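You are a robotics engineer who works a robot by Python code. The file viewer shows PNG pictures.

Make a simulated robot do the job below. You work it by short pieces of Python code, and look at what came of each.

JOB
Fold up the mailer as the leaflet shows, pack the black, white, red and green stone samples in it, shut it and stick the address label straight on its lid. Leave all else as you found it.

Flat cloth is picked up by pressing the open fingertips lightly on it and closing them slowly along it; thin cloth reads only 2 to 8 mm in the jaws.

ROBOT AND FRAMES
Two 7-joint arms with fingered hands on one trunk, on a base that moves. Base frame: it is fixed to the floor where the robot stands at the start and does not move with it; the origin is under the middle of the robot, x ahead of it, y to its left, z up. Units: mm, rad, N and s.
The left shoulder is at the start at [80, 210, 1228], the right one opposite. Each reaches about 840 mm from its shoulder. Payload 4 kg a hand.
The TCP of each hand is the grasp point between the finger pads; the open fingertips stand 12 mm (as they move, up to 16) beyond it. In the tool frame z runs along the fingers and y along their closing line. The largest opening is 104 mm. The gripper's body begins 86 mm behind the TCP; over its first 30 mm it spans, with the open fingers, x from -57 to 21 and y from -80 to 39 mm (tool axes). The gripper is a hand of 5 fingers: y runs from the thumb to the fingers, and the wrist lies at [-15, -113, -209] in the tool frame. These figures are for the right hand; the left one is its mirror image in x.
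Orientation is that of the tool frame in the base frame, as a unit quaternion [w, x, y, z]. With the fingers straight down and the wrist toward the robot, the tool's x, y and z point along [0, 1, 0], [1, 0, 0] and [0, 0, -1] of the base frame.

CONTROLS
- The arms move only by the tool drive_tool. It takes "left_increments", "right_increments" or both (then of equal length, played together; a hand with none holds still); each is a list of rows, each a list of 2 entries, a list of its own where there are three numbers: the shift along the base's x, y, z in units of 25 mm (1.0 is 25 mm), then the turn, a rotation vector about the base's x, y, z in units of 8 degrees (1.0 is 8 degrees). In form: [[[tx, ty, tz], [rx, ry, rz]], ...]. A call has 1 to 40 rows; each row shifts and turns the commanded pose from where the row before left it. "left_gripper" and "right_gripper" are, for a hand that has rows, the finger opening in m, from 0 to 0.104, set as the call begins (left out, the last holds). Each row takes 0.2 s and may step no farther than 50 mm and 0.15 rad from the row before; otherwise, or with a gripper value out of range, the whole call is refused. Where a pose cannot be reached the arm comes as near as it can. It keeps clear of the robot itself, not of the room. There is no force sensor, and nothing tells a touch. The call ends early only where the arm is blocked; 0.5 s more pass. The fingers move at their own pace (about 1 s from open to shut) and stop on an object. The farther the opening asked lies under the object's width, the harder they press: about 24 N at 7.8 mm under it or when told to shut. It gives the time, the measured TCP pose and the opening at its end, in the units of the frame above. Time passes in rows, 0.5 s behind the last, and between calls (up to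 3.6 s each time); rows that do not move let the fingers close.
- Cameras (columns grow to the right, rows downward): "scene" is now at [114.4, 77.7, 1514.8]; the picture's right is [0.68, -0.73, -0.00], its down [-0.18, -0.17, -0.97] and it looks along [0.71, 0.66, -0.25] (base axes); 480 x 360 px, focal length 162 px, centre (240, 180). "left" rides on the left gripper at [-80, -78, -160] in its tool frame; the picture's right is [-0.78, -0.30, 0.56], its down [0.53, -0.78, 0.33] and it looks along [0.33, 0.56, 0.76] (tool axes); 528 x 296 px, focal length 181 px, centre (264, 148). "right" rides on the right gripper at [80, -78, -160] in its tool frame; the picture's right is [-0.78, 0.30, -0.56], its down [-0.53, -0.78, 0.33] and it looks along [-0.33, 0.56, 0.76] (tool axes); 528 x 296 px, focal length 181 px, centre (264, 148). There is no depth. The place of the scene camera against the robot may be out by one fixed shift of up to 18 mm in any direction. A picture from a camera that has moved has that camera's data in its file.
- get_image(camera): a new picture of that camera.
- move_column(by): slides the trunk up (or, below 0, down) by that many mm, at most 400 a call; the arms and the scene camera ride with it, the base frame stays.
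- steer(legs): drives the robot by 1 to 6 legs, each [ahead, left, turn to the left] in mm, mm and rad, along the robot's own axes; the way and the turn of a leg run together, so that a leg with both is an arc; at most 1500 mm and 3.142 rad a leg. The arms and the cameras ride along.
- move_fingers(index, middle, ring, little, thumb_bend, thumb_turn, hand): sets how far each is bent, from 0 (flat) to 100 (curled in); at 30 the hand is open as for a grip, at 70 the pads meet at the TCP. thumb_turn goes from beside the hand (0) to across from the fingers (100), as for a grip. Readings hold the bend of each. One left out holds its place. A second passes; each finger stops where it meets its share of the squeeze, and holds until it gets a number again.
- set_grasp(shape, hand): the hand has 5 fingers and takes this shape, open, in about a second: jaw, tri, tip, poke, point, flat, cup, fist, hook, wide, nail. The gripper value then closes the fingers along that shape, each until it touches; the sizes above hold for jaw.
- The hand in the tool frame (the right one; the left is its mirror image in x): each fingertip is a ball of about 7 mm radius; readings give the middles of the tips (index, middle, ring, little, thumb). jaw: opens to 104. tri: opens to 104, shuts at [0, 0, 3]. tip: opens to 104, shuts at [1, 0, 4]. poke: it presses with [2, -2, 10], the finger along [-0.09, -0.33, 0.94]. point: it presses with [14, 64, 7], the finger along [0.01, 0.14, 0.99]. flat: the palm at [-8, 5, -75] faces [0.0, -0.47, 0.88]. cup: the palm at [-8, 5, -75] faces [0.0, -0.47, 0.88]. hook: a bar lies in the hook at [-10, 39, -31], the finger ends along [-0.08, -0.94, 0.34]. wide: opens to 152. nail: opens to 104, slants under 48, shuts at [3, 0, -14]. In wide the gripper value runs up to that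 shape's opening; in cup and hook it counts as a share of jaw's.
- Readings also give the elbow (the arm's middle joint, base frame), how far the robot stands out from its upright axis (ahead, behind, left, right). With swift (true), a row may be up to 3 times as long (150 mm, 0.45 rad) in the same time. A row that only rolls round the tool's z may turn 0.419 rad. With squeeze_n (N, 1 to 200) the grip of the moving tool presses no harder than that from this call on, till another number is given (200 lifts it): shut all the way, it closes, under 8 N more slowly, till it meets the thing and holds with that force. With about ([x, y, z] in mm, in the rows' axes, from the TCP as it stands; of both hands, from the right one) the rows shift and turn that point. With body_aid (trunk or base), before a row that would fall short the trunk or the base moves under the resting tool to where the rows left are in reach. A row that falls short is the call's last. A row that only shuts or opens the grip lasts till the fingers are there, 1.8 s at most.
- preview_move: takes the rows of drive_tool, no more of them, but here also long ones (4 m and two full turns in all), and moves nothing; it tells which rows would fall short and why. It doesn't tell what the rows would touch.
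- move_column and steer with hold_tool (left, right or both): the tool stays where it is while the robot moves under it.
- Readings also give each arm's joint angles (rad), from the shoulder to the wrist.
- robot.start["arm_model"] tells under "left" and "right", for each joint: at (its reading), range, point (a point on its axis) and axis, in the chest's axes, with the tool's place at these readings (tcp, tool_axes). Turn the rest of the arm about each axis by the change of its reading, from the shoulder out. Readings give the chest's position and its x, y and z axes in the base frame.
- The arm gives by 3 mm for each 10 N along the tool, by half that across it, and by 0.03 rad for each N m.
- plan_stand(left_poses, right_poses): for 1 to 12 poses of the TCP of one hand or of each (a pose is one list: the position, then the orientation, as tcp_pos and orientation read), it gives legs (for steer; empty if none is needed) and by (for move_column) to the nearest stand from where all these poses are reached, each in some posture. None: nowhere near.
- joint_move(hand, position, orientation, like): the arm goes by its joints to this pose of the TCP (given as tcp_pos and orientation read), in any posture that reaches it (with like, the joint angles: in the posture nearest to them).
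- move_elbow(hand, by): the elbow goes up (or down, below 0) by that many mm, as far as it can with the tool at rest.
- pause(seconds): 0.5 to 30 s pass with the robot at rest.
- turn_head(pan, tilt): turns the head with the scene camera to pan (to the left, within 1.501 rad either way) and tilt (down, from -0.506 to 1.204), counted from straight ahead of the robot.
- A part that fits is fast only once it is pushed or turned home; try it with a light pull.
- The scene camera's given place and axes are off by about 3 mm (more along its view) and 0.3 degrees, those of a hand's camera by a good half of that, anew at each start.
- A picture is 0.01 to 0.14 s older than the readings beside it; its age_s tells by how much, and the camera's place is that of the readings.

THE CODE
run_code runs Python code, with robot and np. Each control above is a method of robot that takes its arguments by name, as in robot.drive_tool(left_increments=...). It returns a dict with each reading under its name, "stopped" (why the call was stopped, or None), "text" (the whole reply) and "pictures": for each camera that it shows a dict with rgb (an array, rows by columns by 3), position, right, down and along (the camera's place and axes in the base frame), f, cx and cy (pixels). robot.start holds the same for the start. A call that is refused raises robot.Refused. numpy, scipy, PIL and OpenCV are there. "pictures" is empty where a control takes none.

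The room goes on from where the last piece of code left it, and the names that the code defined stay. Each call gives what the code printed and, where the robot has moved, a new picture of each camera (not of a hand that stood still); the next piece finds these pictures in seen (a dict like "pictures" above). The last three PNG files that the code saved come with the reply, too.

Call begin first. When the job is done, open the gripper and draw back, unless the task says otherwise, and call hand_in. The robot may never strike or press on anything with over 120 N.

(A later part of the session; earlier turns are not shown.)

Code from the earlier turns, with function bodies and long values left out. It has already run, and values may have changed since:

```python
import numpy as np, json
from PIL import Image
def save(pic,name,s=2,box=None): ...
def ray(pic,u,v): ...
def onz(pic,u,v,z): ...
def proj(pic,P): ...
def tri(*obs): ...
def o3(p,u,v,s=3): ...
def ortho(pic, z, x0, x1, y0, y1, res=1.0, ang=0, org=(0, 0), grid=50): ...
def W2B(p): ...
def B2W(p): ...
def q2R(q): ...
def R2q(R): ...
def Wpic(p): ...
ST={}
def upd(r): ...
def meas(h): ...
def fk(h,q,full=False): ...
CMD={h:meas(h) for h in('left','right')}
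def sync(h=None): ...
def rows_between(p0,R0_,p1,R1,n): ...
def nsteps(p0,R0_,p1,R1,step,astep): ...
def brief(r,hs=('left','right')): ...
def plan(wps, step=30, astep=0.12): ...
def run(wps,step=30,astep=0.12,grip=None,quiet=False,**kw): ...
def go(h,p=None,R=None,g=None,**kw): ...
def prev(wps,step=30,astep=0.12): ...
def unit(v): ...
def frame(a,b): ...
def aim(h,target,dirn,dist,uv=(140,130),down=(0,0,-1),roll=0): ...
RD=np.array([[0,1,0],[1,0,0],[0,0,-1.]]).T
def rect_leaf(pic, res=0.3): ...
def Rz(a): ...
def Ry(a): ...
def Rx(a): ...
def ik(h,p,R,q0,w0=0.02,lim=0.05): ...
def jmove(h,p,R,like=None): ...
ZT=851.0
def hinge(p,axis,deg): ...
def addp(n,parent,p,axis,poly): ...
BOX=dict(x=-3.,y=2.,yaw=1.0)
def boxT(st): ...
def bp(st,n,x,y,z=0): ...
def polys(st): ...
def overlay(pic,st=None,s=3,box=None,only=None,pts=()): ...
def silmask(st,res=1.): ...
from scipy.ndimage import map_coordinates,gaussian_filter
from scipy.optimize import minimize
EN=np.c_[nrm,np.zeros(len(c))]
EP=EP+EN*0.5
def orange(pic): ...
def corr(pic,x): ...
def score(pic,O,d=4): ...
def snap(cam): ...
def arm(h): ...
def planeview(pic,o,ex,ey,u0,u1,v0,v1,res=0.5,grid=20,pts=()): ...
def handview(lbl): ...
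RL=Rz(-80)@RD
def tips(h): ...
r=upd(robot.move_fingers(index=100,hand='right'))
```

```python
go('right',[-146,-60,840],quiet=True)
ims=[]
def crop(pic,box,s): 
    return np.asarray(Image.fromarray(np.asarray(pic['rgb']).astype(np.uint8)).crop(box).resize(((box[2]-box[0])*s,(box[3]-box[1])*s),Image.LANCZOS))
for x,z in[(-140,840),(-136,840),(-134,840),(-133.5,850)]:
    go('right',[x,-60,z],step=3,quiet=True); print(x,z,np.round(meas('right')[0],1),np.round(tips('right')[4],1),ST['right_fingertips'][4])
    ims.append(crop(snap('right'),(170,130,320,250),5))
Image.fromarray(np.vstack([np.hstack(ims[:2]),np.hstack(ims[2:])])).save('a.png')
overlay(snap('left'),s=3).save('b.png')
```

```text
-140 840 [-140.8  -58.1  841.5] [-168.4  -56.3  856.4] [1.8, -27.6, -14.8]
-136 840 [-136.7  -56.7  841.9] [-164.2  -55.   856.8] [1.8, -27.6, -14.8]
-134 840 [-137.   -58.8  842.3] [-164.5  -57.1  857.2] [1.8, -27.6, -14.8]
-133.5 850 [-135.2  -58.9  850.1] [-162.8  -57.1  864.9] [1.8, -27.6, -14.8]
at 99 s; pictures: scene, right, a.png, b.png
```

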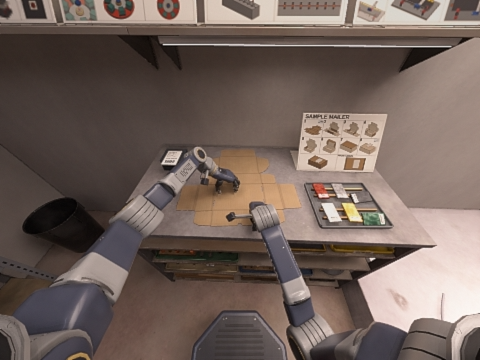

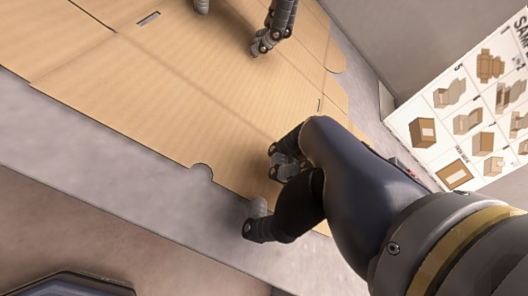

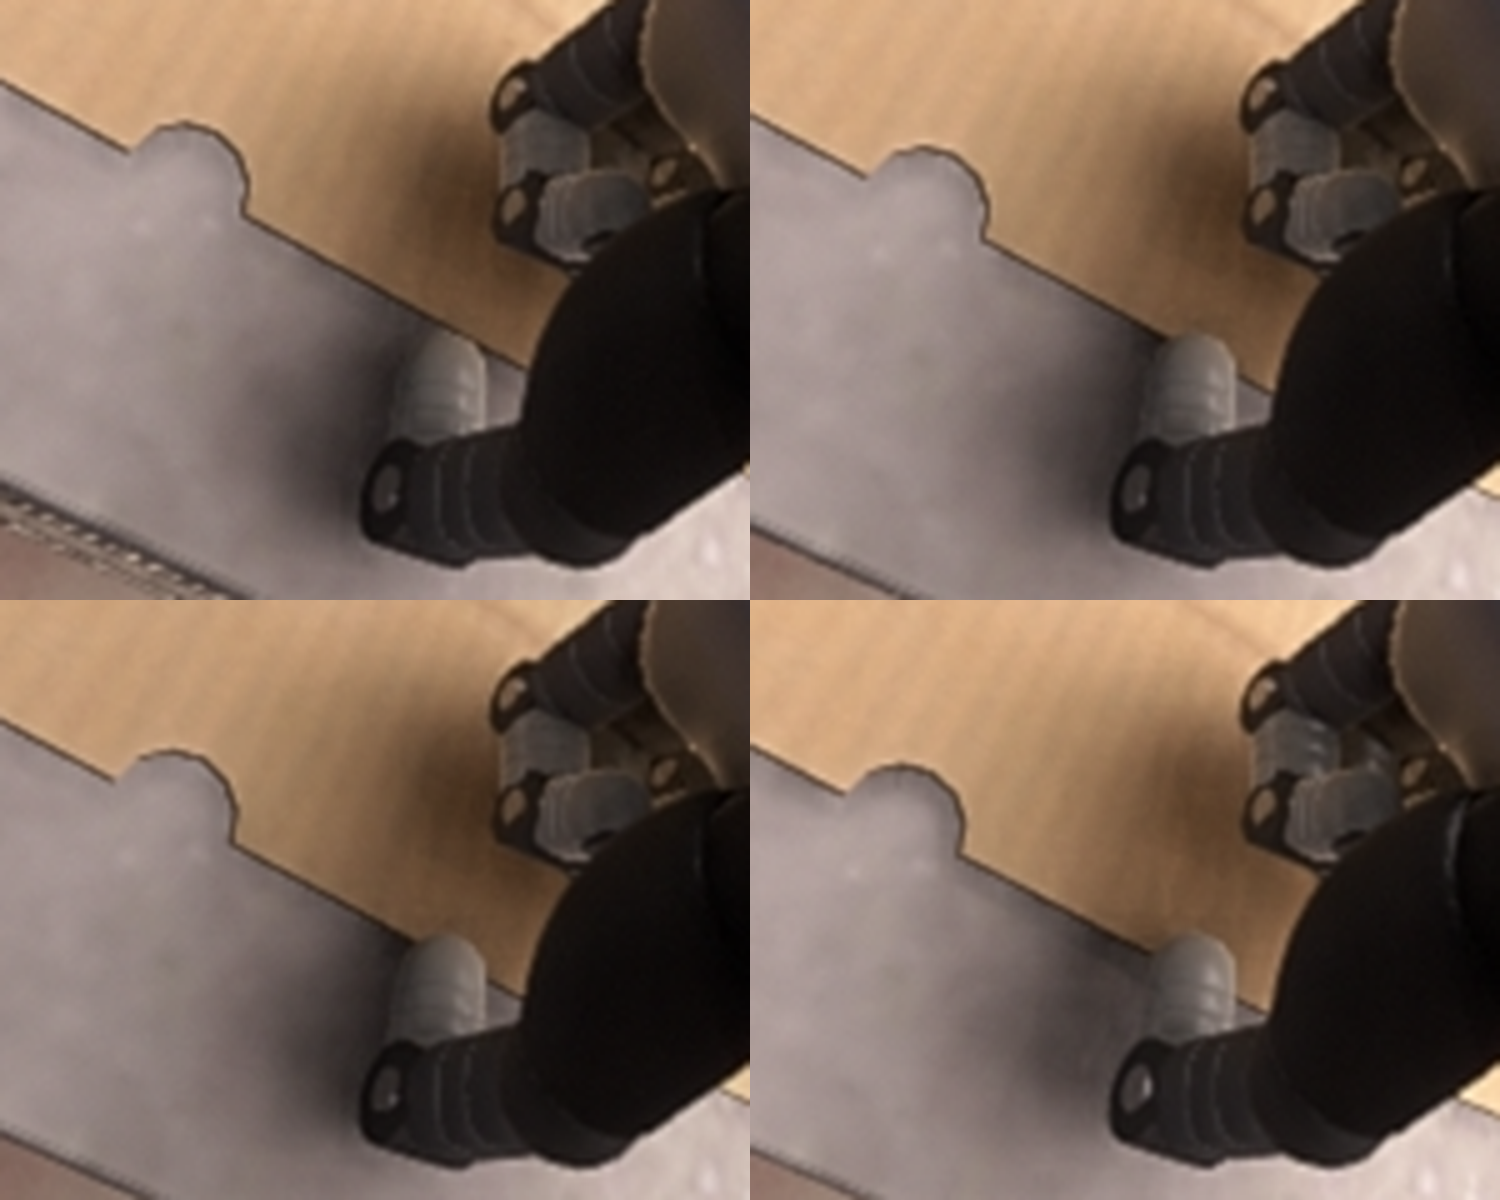

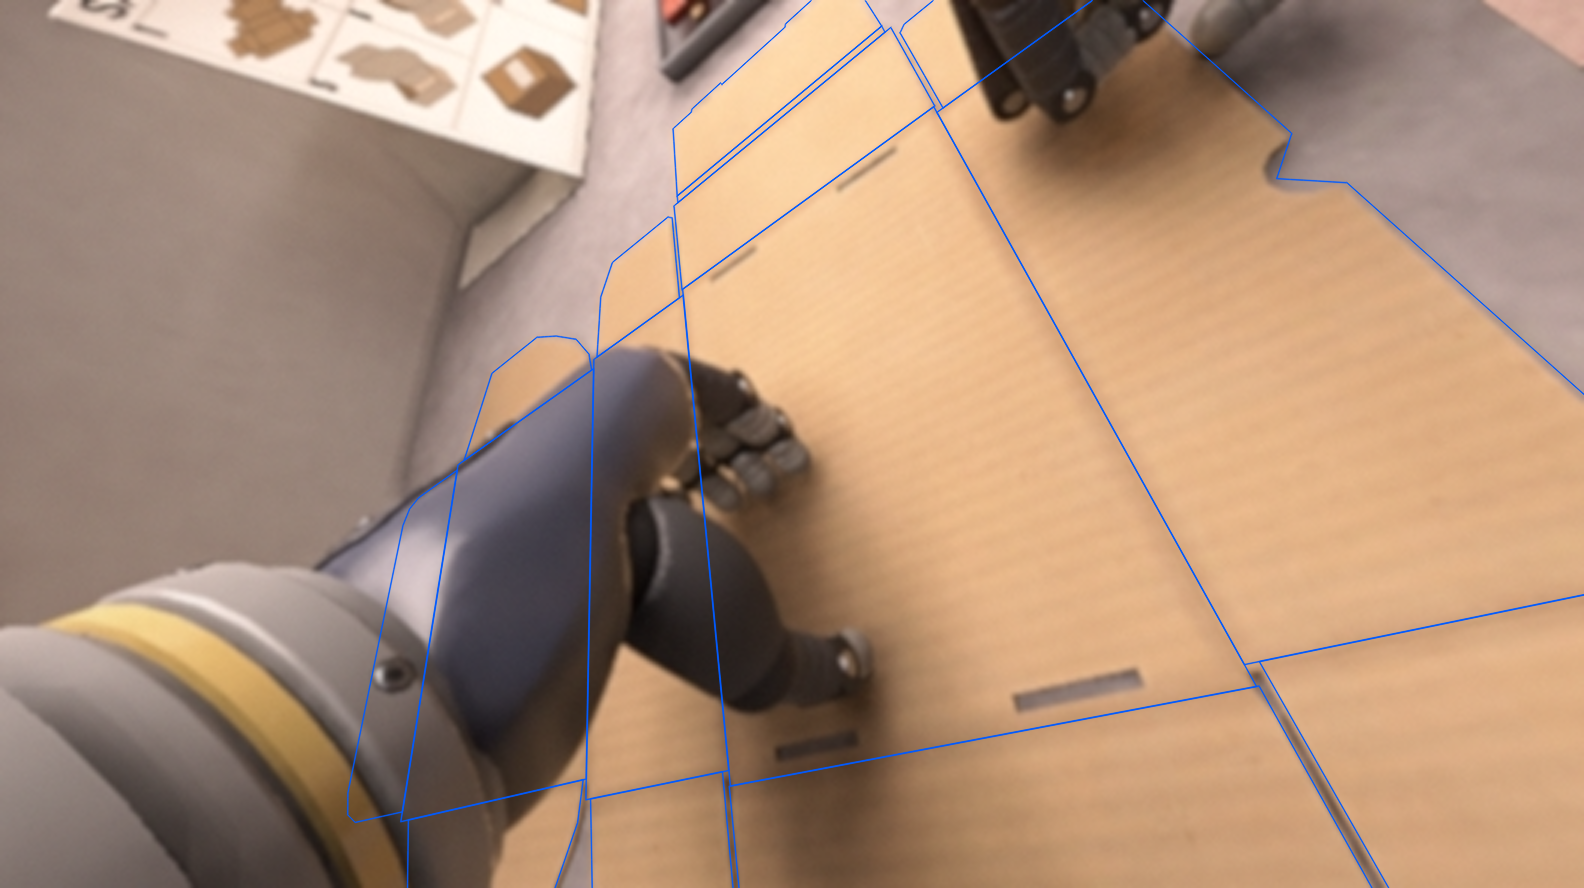

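```python
def Fedge(th): 
    t=np.radians(th); return np.array([-81.5-78.5*np.cos(t),-60,850+78.5*np.sin(t)])
off=np.array([26.5,0,-9])
run({'right':[(Fedge(t)+off,None) for t in range(10,50,5)]},step=5)
def look(st=None,cams=('scene','right','left'),only=None):
    out={}
    for c,f in zip(cams,'abc'):
        pic=snap(c); out[c]=pic
        if c=='scene':
            u=proj(pic,[BOX['x']+30,BOX['y'],ZT+50]).astype(int); b=(max(0,u[0]-95),max(0,u[1]-75),u[0]+95,u[1]+65)
            overlay(pic,st,s=6,box=b,only=only).save(f+'.png')
        else: overlay(pic,st,s=2,only=only).save(f+'.png')
    return out
BOX['F']=45; P=look()
```

```text
t=102.5 stopped=None
 right p=[-110.7  -58.2  895.1] err=[-0.2  1.8 -1.4] aerr=[-0.2  0.1 -0. ] w=32.6 q=[-0.62  0.4   0.28  1.7  -0.31 -1.46  0.26]
at 102 s; pictures: scene, right, a.png, b.png, c.png
```

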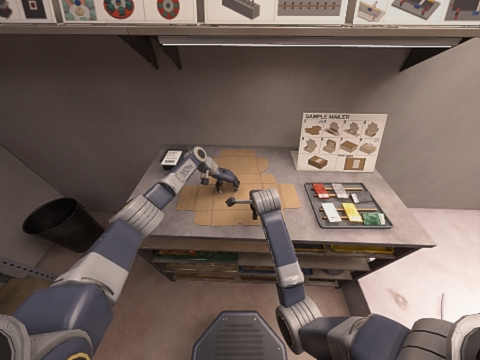

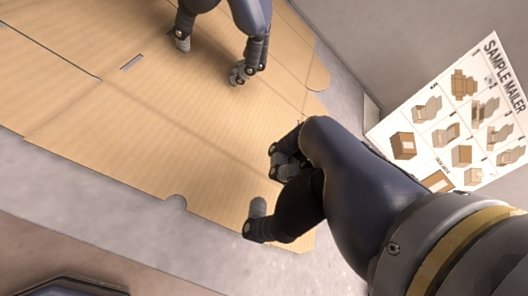

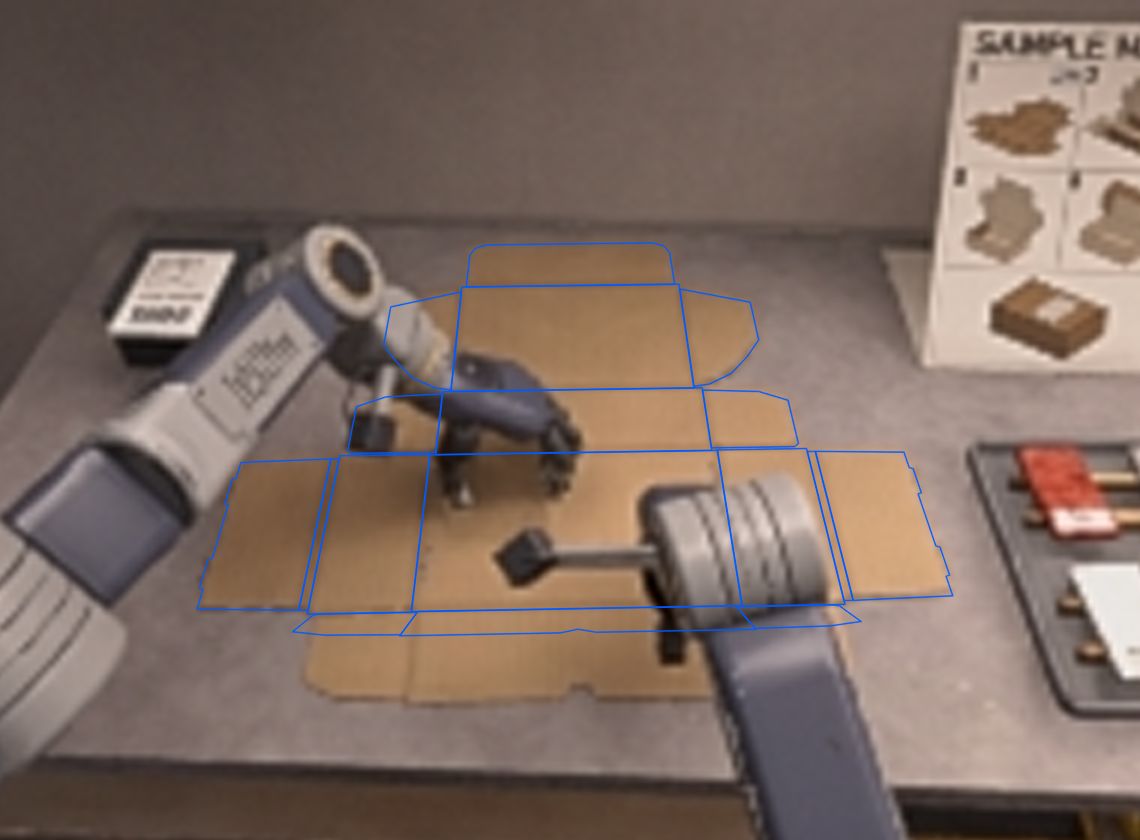

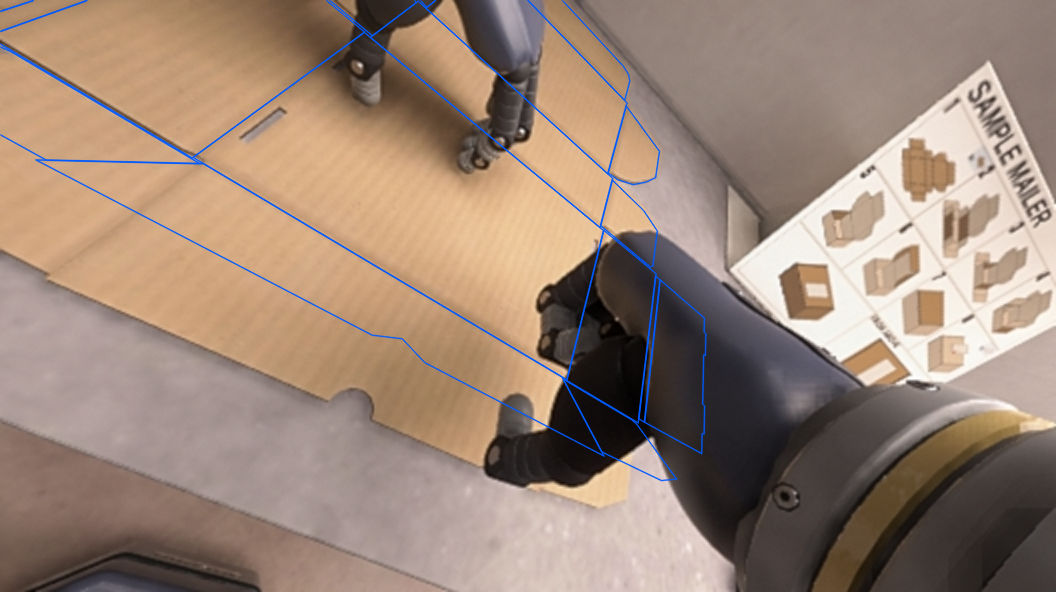

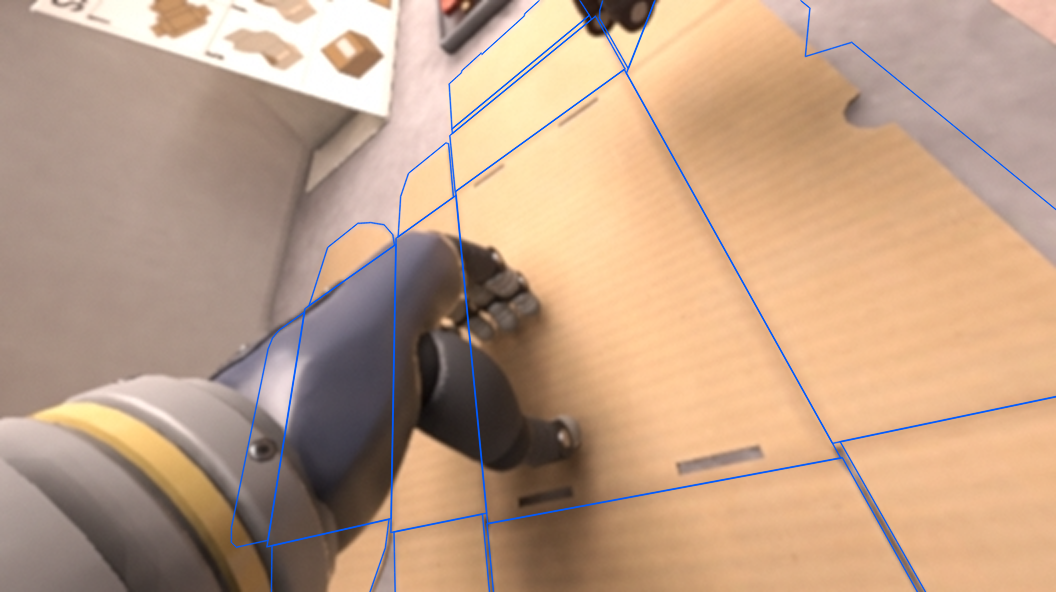

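```python
BOX['F']=0
overlay(P['left'],s=5,box=(300,0,528,200)).save('a.png'); overlay(P['right'],s=5,box=(0,100,330,280)).save('b.png')
```

```text
at 102 s; pictures: a.png, b.png
```

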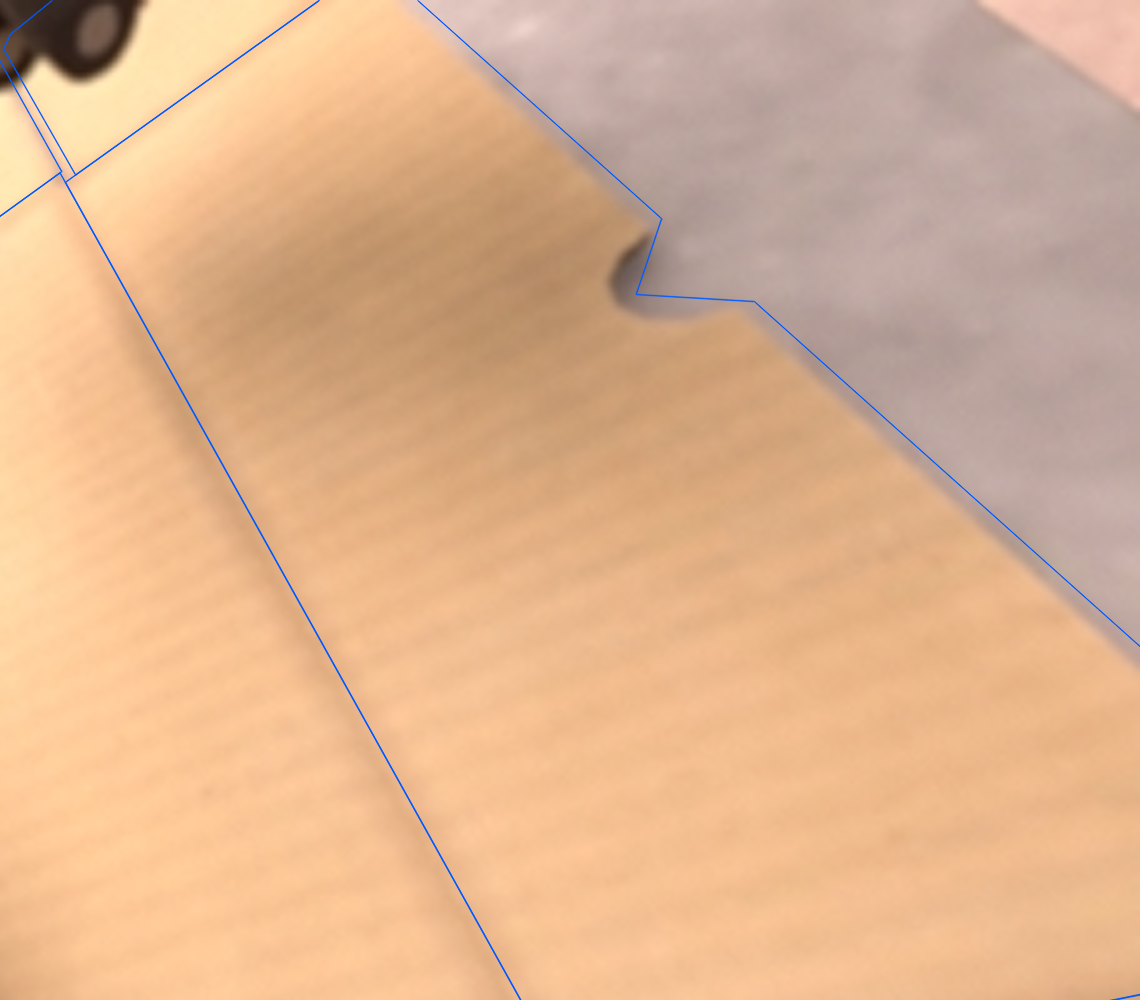

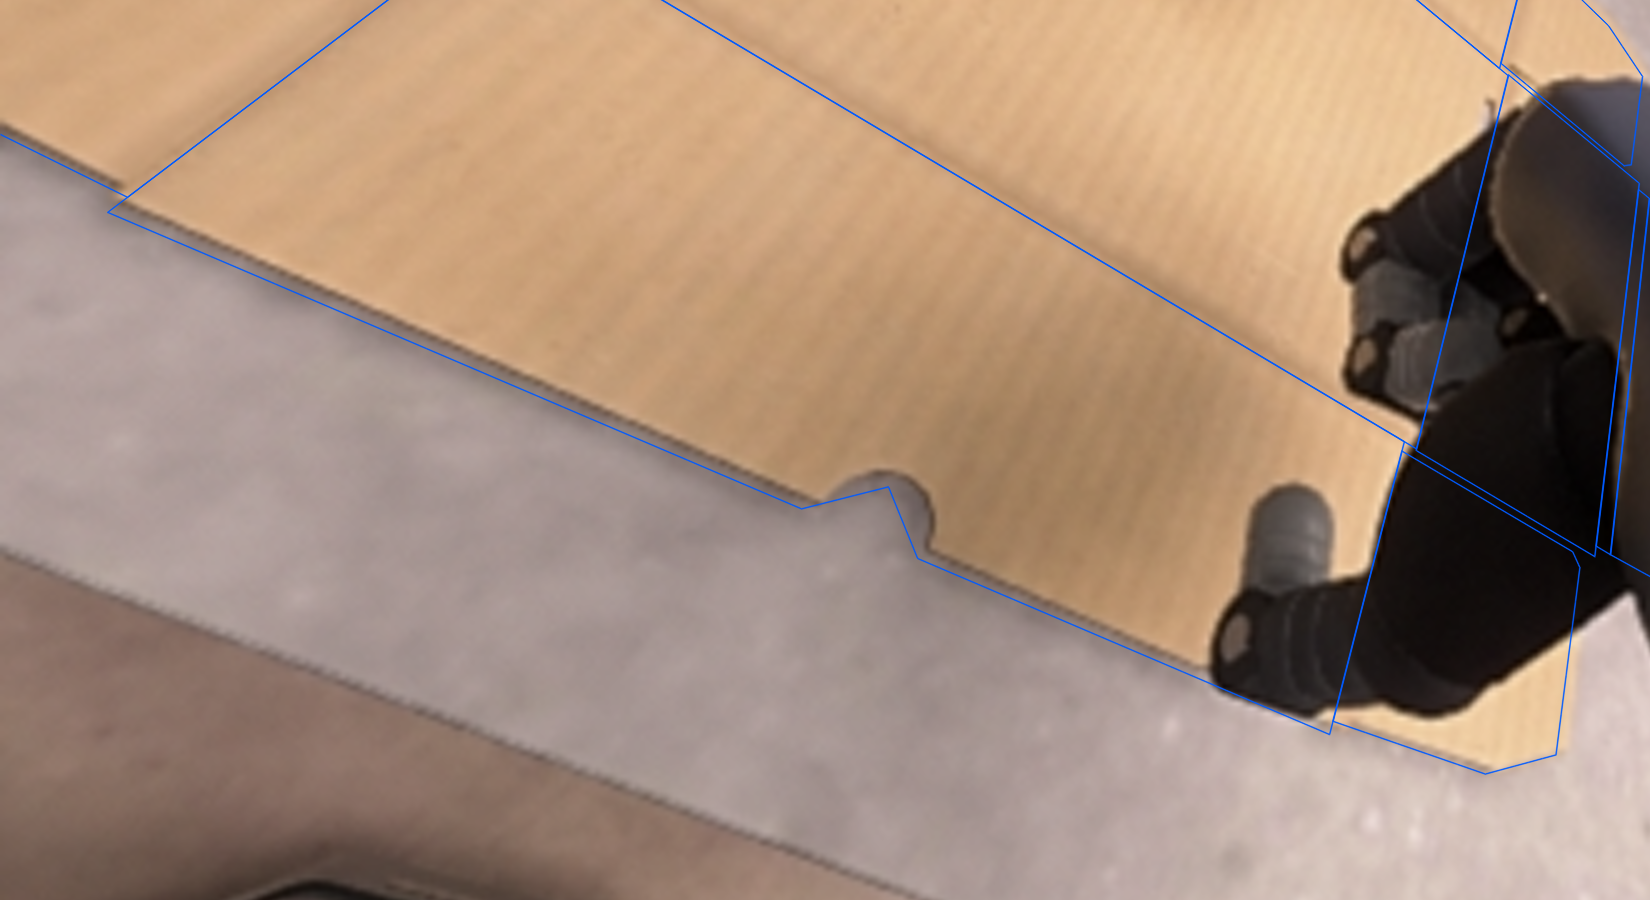

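```python
print(onz(P['right'],0,100+548/5,849),onz(P['right'],920/5,280,849))
go('right',[-200,-150,960],quiet=True)
go('left',[20,60,860],quiet=True)
go('left',[-90,60,860],step=8)
BOX.update(x=-111.5); P=look()
```

```text
[-205.525   95.449  849.   ] [-212.083  -43.936  849.   ]
t=107.7 stopped=None
 left p=[-88.9  59.7 864.2] err=[ 1.1 -0.3  4.2] aerr=[-0.1 -0.6  0.1] w=59.1 q=[ 0.49  0.92 -1.15  1.2   1.32 -1.23 -0.94]
at 108 s; pictures: scene, right, left, a.png, b.png, c.png
```

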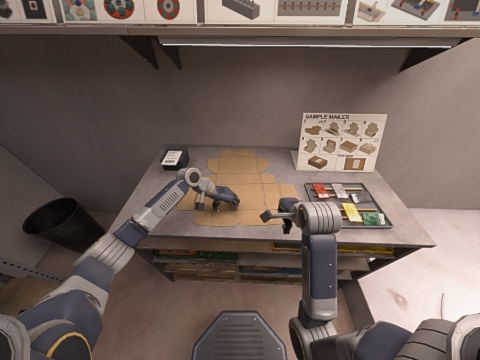

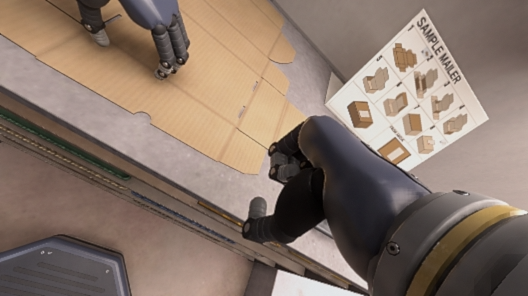

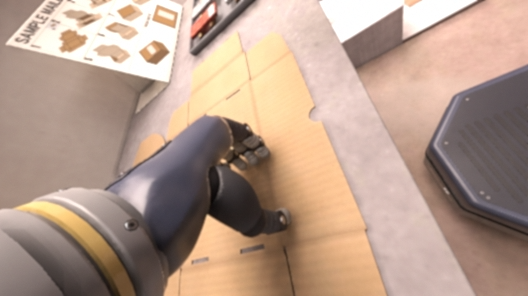

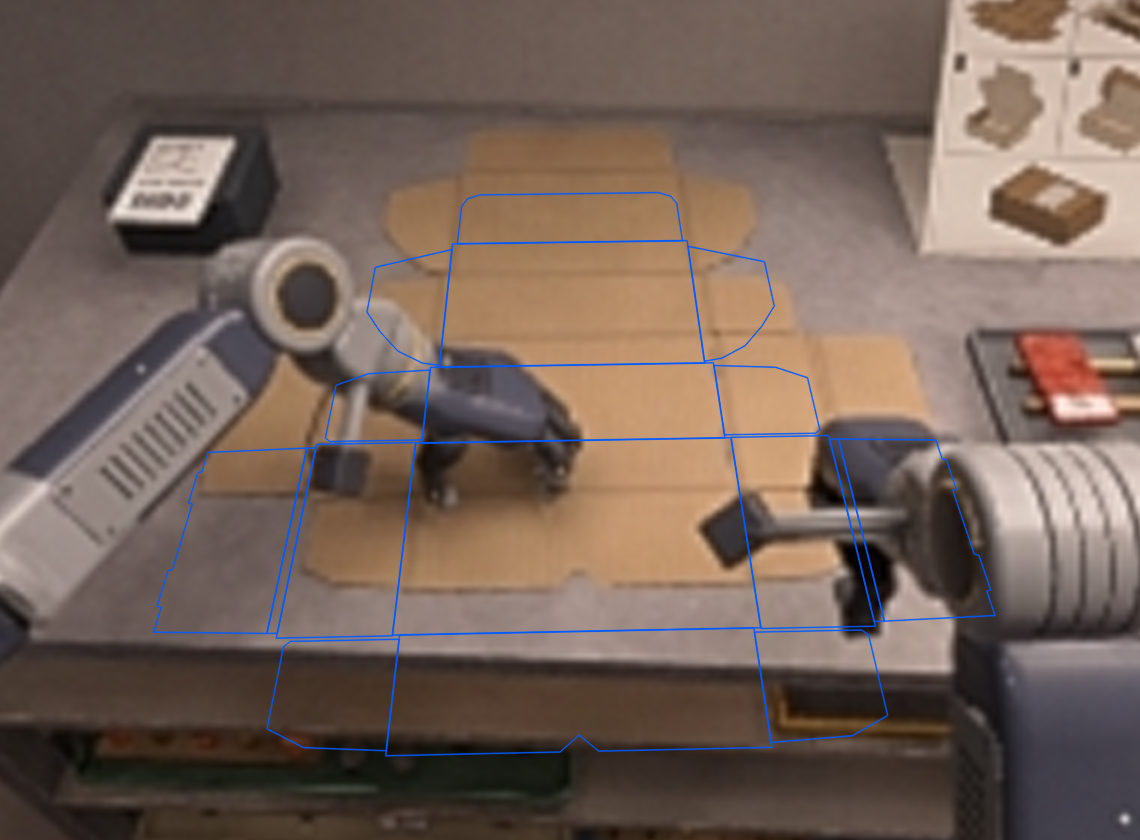

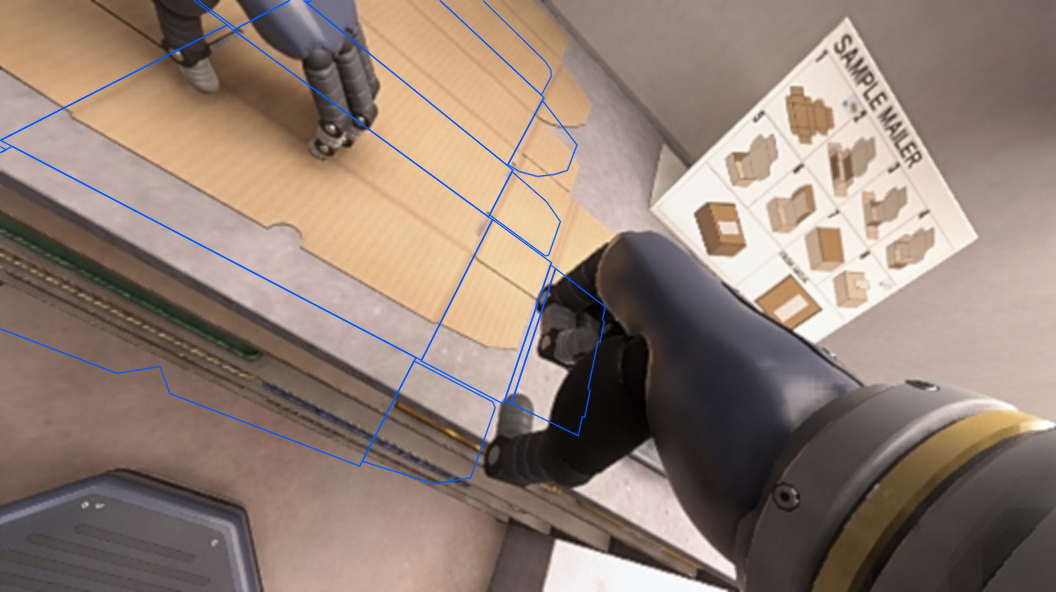

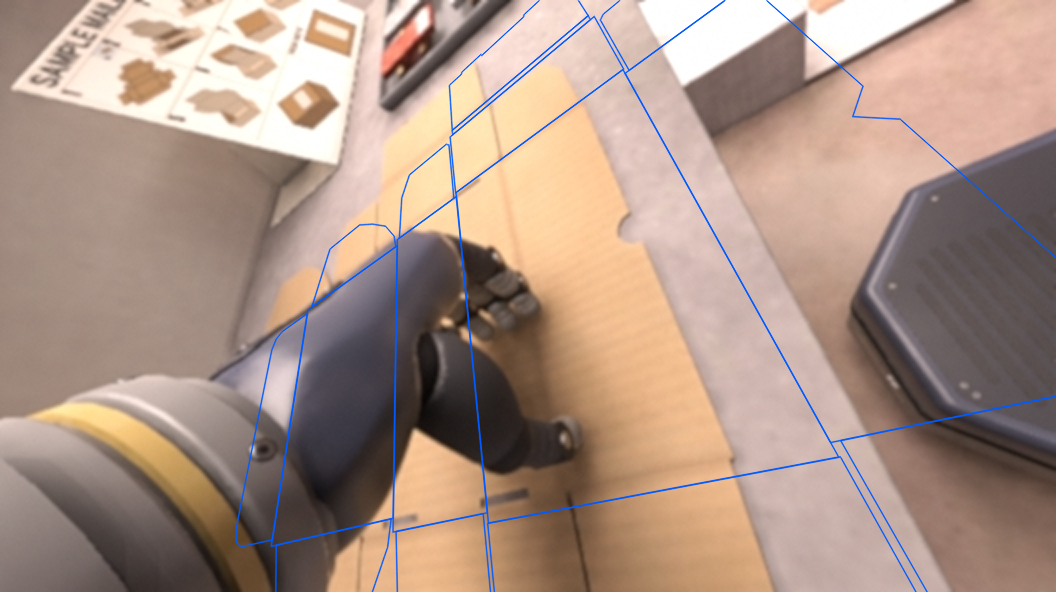

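```python
BOX.update(x=-1.8)
go('left',[-40,120,920],quiet=True)
upd(robot.set_grasp(shape='flat',hand='left'))
r=upd(robot.move_fingers(index=14,middle=5,ring=10,hand='left')); print(r['left_fingertips'],r['left_bend'])
def place(h,tip_tool,P_,R): return np.array(P_,float)-R@np.array(tip_tool,float)
RL=Rz(-70)@RD
tm=np.array(r['left_fingertips'][1])
go('left',place('left',tm,[30,10,880],RL),RL,step=15)
for z in range(864,850,-3):
    go('left',place('left',tm,[30,10,z],RL),quiet=True,step=8); print(z,np.round(meas('left')[0]-CMD['left'][0],1),np.round(tips('left')[:,2],1),ST['left_bend'])
```

```text
[[-8.7, 82.6, -11.0], [11.1, 100.3, -14.8], [31.1, 85.9, -13.5], [55.7, 75.6, -35.9], [-40.7, 56.7, -47.4]] [13.0, 5.0, 10.0, 0.0, 72.0, 5.0]
t=112.9 stopped=None
 left p=[-15.1 100.  864.4] err=[-0.4 -0.4 -0.8] aerr=[-0.2  0.1 -0.4] w=39.8 q=[ 0.41  1.03 -1.08  0.88  1.4  -1.17 -1.  ]
864 [0.7 0.9 0.8] [859.  865.  863.6 885.8 897.8] [13.0, 5.0, 10.0, 0.0, 73.0, 6.0]
861 [ 1.2 -1.7  0.4] [858.7 862.3 860.8 883.  894.7] [12.0, 5.0, 10.0, 0.0, 73.0, 6.0]
858 [ 1.5 -2.1  0.7] [856.8 860.5 858.8 880.9 892.6] [13.0, 5.0, 10.0, 0.0, 73.0, 6.0]
855 [ 0.4 -0.7  4.9] [857.4 863.1 861.2 883.2 894.5] [12.0, 5.0, 10.0, 0.0, 73.0, 6.0]
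852 [ 0.3 -1.3  4.6] [856.5 860.9 858.9 880.7 891.7] [13.0, 5.0, 10.0, 0.0, 73.0, 6.0]
at 117 s; pictures: scene, left
```

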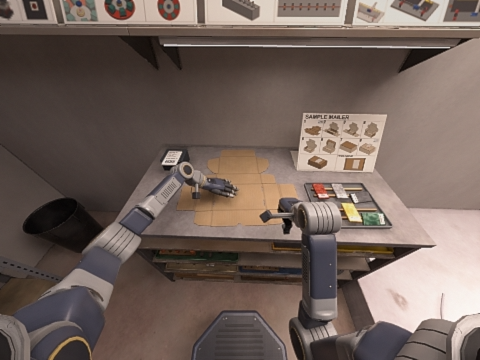

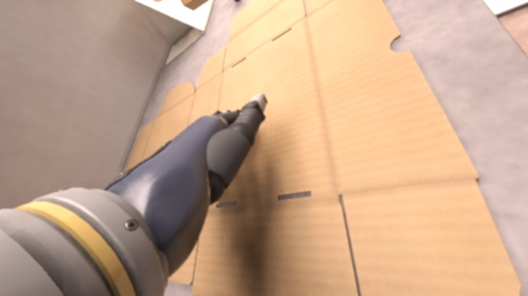

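```python
go('left',place('left',tm,[30,10,866],RL),quiet=True)
r=upd(robot.move_fingers(index=10,middle=5,ring=9,hand='left')); print(r['left_fingertips'])
go('left',place('left',tm,[30,10,852],RL),quiet=True,step=5); print(np.round(tips('left'),1))
go('left',place('left',tm,[-10,10,852],RL),step=6)
BOX.update(x=-41); P=look(cams=('scene','right'))
```

```text
[[-8.7, 84.3, -13.1], [11.1, 100.3, -14.8], [30.9, 87.2, -13.0], [55.7, 75.6, -35.9], [-40.7, 56.7, -47.4]]
[[  7.5  16.6 858.1]
 [ 31.   10.4 857.5]
 [ 44.9  28.4 859.3]
 [ 65.   49.5 880.2]
 [-32.1  34.  890.6]]
t=121.6 stopped=None
 left p=[-53.3  96.9 841.3] err=[ 1.4 -3.6  4.1] aerr=[-1.2 -1.1  0.2] w=38.5 q=[ 0.53  0.9  -1.14  1.08  1.32 -1.12 -0.94]
at 122 s; pictures: scene, left, a.png, b.png
```

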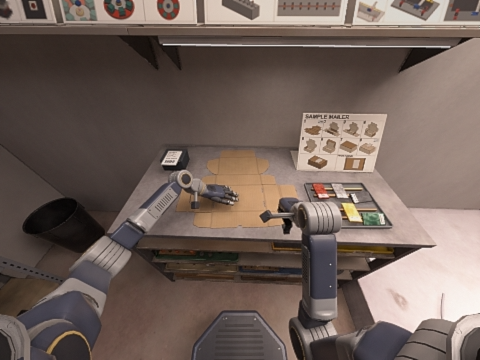

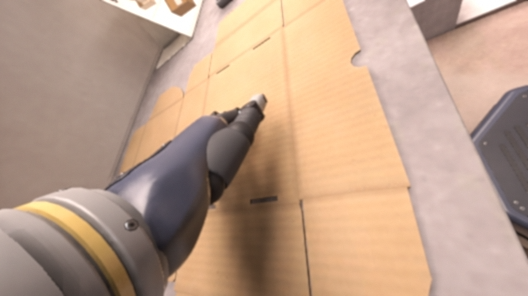

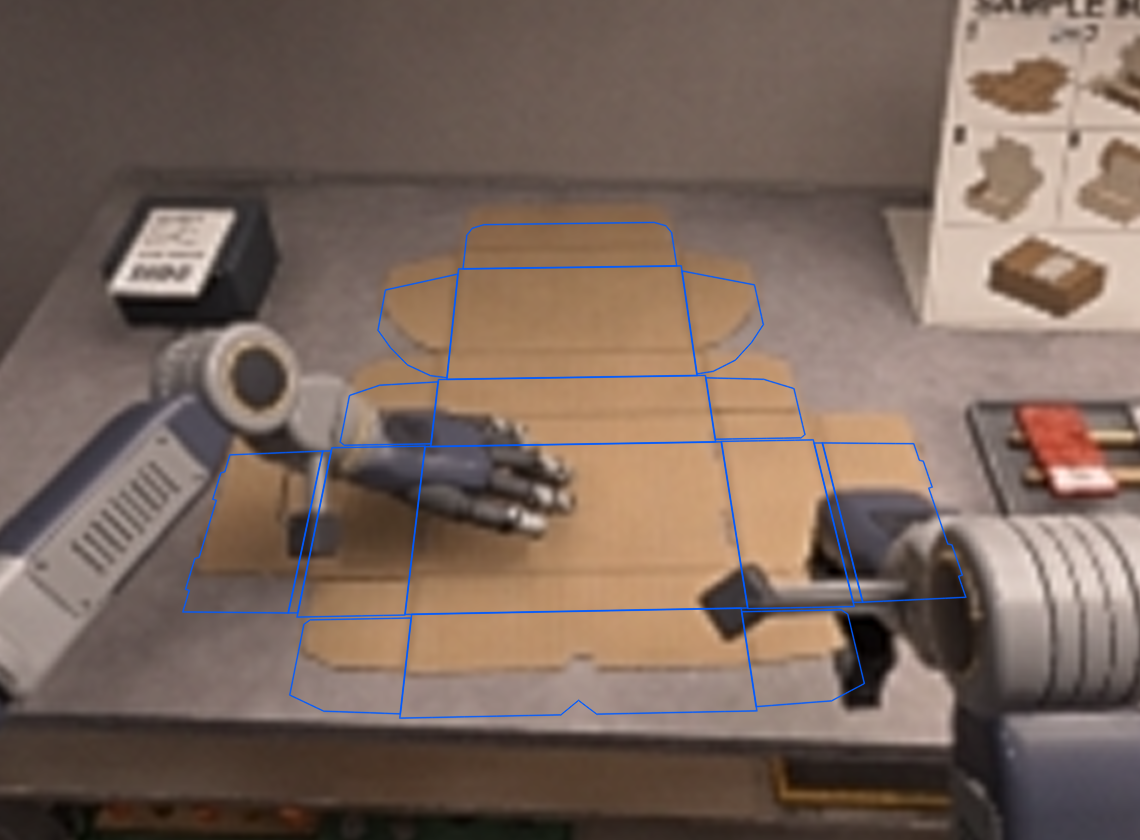

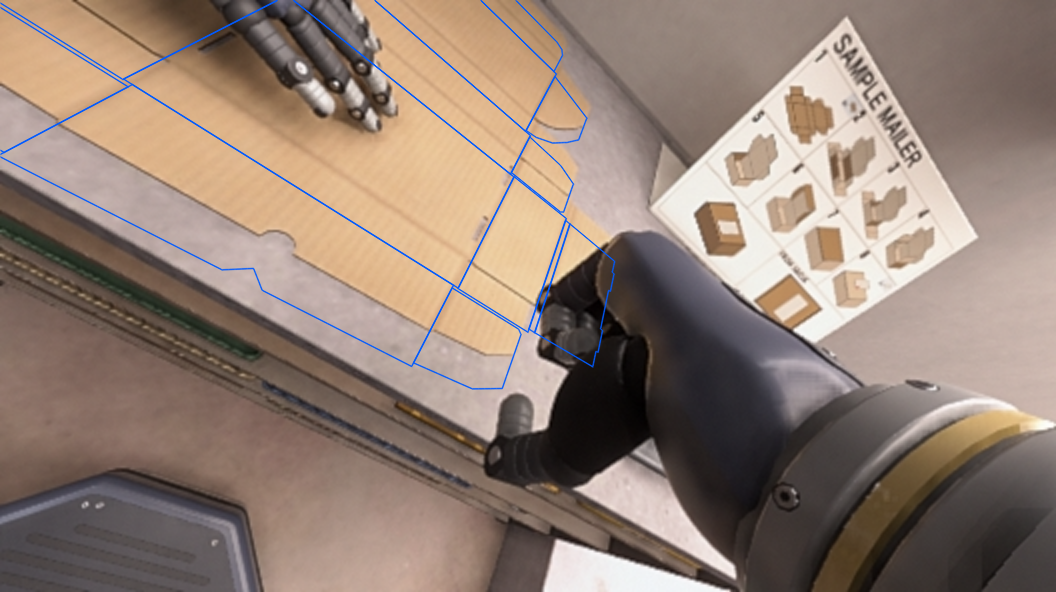

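```python
EPb=(EP-[-3,2,0])@Rz(1.0); ENb=EN@Rz(1.0)
def fitflat(pics,st,sel=None):
    Os=[gaussian_filter(np.clip(orange(p),0.05,0.16),0.7) for p in pics]
    E,Nn=(EPb,ENb) if sel is None else (EPb[sel(EPb)],ENb[sel(EPb)])
    def sc_(x,d):
        Pp=E@Rz(x[2]).T+[x[0],x[1],0]; N=Nn@Rz(x[2]).T; t=0
        for p,O in zip(pics,Os):
            ok=((Pp-p['position'])@p['along'])>30
            a=proj(p,Pp-N*d)-.5; b=proj(p,Pp+N*d)-.5
            t+=np.sum(ok*(map_coordinates(O,[a[:,1],a[:,0]],order=1,mode='nearest')-map_coordinates(O,[b[:,1],b[:,0]],order=1,mode='nearest')))
        return -t
    x=np.array([st['x'],st['y'],st['yaw']])
    for d in(10,5,2.5):
        x=minimize(sc_,x,args=(d,),method='Nelder-Mead',options=dict(initial_simplex=np.r_[[x],x+np.diag([2,2,0.7])])).x
    return dict(x=round(x[0],1),y=round(x[1],1),yaw=round(x[2],2))
go('left',CMD['left'][0]+[0,20,70],quiet=True)
upd(robot.set_grasp(shape='jaw',hand='left'))
RL=Rz(-80)@RD
go('left',[25,30,920],RL,g=60)
BOX.update(x=-8); P={c:snap(c) for c in('scene','right','left')}
for c in P: print(c,fitflat([P[c]],BOX))
BOX.update(fitflat(list(P.values()),BOX)); print(BOX)
overlay(P['right'],s=3).save('a.png')
```

```text
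t=125.4 stopped=None
 left p=[ 25.2  29.2 917.5] err=[ 0.2 -0.8 -2.5] aerr=[-0.1  0.2 -0. ] w=59.3 q=[ 0.08  1.26 -0.97  0.47  1.5  -1.26 -1.19]
scene {'x': np.float64(-11.1), 'y': np.float64(1.6), 'yaw': np.float64(1.11)}
right {'x': np.float64(-9.7), 'y': np.float64(2.3), 'yaw': np.float64(0.96)}
left {'x': np.float64(-9.2), 'y': np.float64(3.2), 'yaw': np.float64(0.92)}
{'x': np.float64(-9.7), 'y': np.float64(2.4), 'yaw': np.float64(1.04), 'F': 0}
at 125 s; pictures: scene, left, a.png
```

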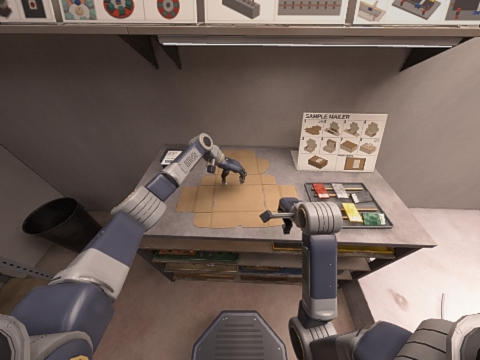

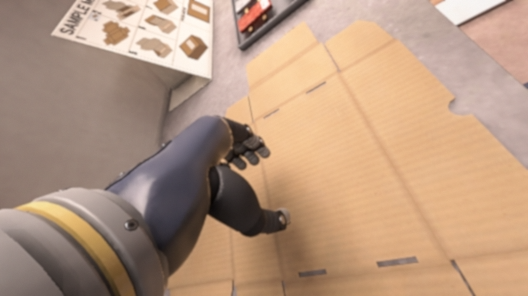

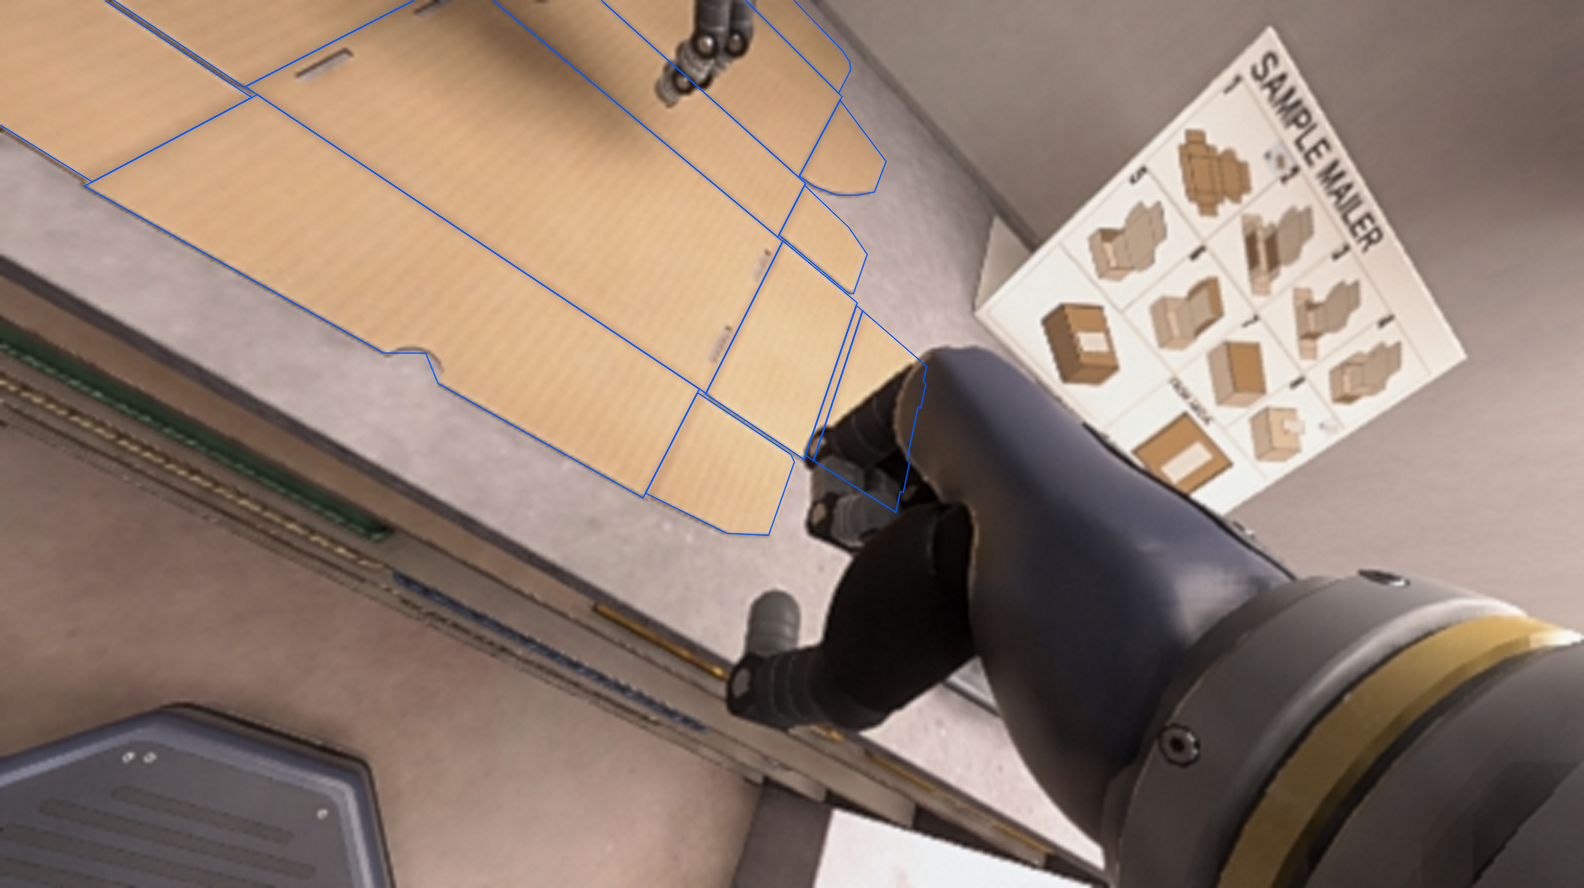

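```python
run({'left':[([10,10,880],None)],'right':[([-153,-32,880],None)]},quiet=True)
run({'left':[([10,10,861],None)],'right':[([-153,-32,840],None)]},step=6)
go('right',[-141,-32,840],step=2)
ims=[crop(snap('right'),(170,130,320,250),4)]
def arcp(th,k=0.25):
    t=np.radians(th); r_=78-k*th
    return np.array([-141+78-r_*np.cos(t),-32,840+r_*np.sin(t)+1.5*min(1,th/3)])
th0=0
for th in(5,10,15,22,30):
    run({'right':[(arcp(t),None) for t in np.arange(th0+1,th+.1,1.)]},step=3,quiet=True); th0=th
    print(th,np.round(meas('right')[0]-CMD['right'][0],1),np.round(tips('right')[4],1))
    ims.append(crop(snap('right'),(170,130,320,250),4))
Image.fromarray(np.vstack([np.hstack(ims[:3]),np.hstack(ims[3:])])).save('a.png')
BOX['F']=30; overlay(snap('left'),s=2).save('b.png')
```

```text
t=129.4 stopped=None
 left p=[ 10.9   8.6 865.1] err=[ 0.9 -1.4  4.1] aerr=[-0.2 -0.1  0.2] w=59.5 q=[ 0.04  1.17 -1.    0.46  1.51 -1.16 -1.22]
 right p=[-155.1  -30.4  843.3] err=[-2.1  1.6  3.3] aerr=[-0.2  0.1  0.1] w=32.3 q=[-0.71  0.22  0.2   1.7  -0.35 -1.35  0.47]
t=131.2 stopped=None
 right p=[-144.5  -30.2  842.8] err=[-3.5  1.8  2.8] aerr=[-0.2  0.3  0.1] w=33.6 q=[-0.69  0.26  0.2   1.66 -0.34 -1.34  0.45]
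5 [-0.   0.4 -1.4] [-167.8  -29.3  860.9]
10 [0.7 1.4 0.5] [-164.9  -29.3  870.6]
15 [0.7 0.3 1.4] [-162.2  -30.3  877.6]
22 [-1.2  1.2  1.5] [-159.6  -29.5  885.7]
30 [-1.5  2.3 -1.5] [-153.8  -28.4  890.8]
at 139 s; pictures: scene, right, left, a.png, b.png
```

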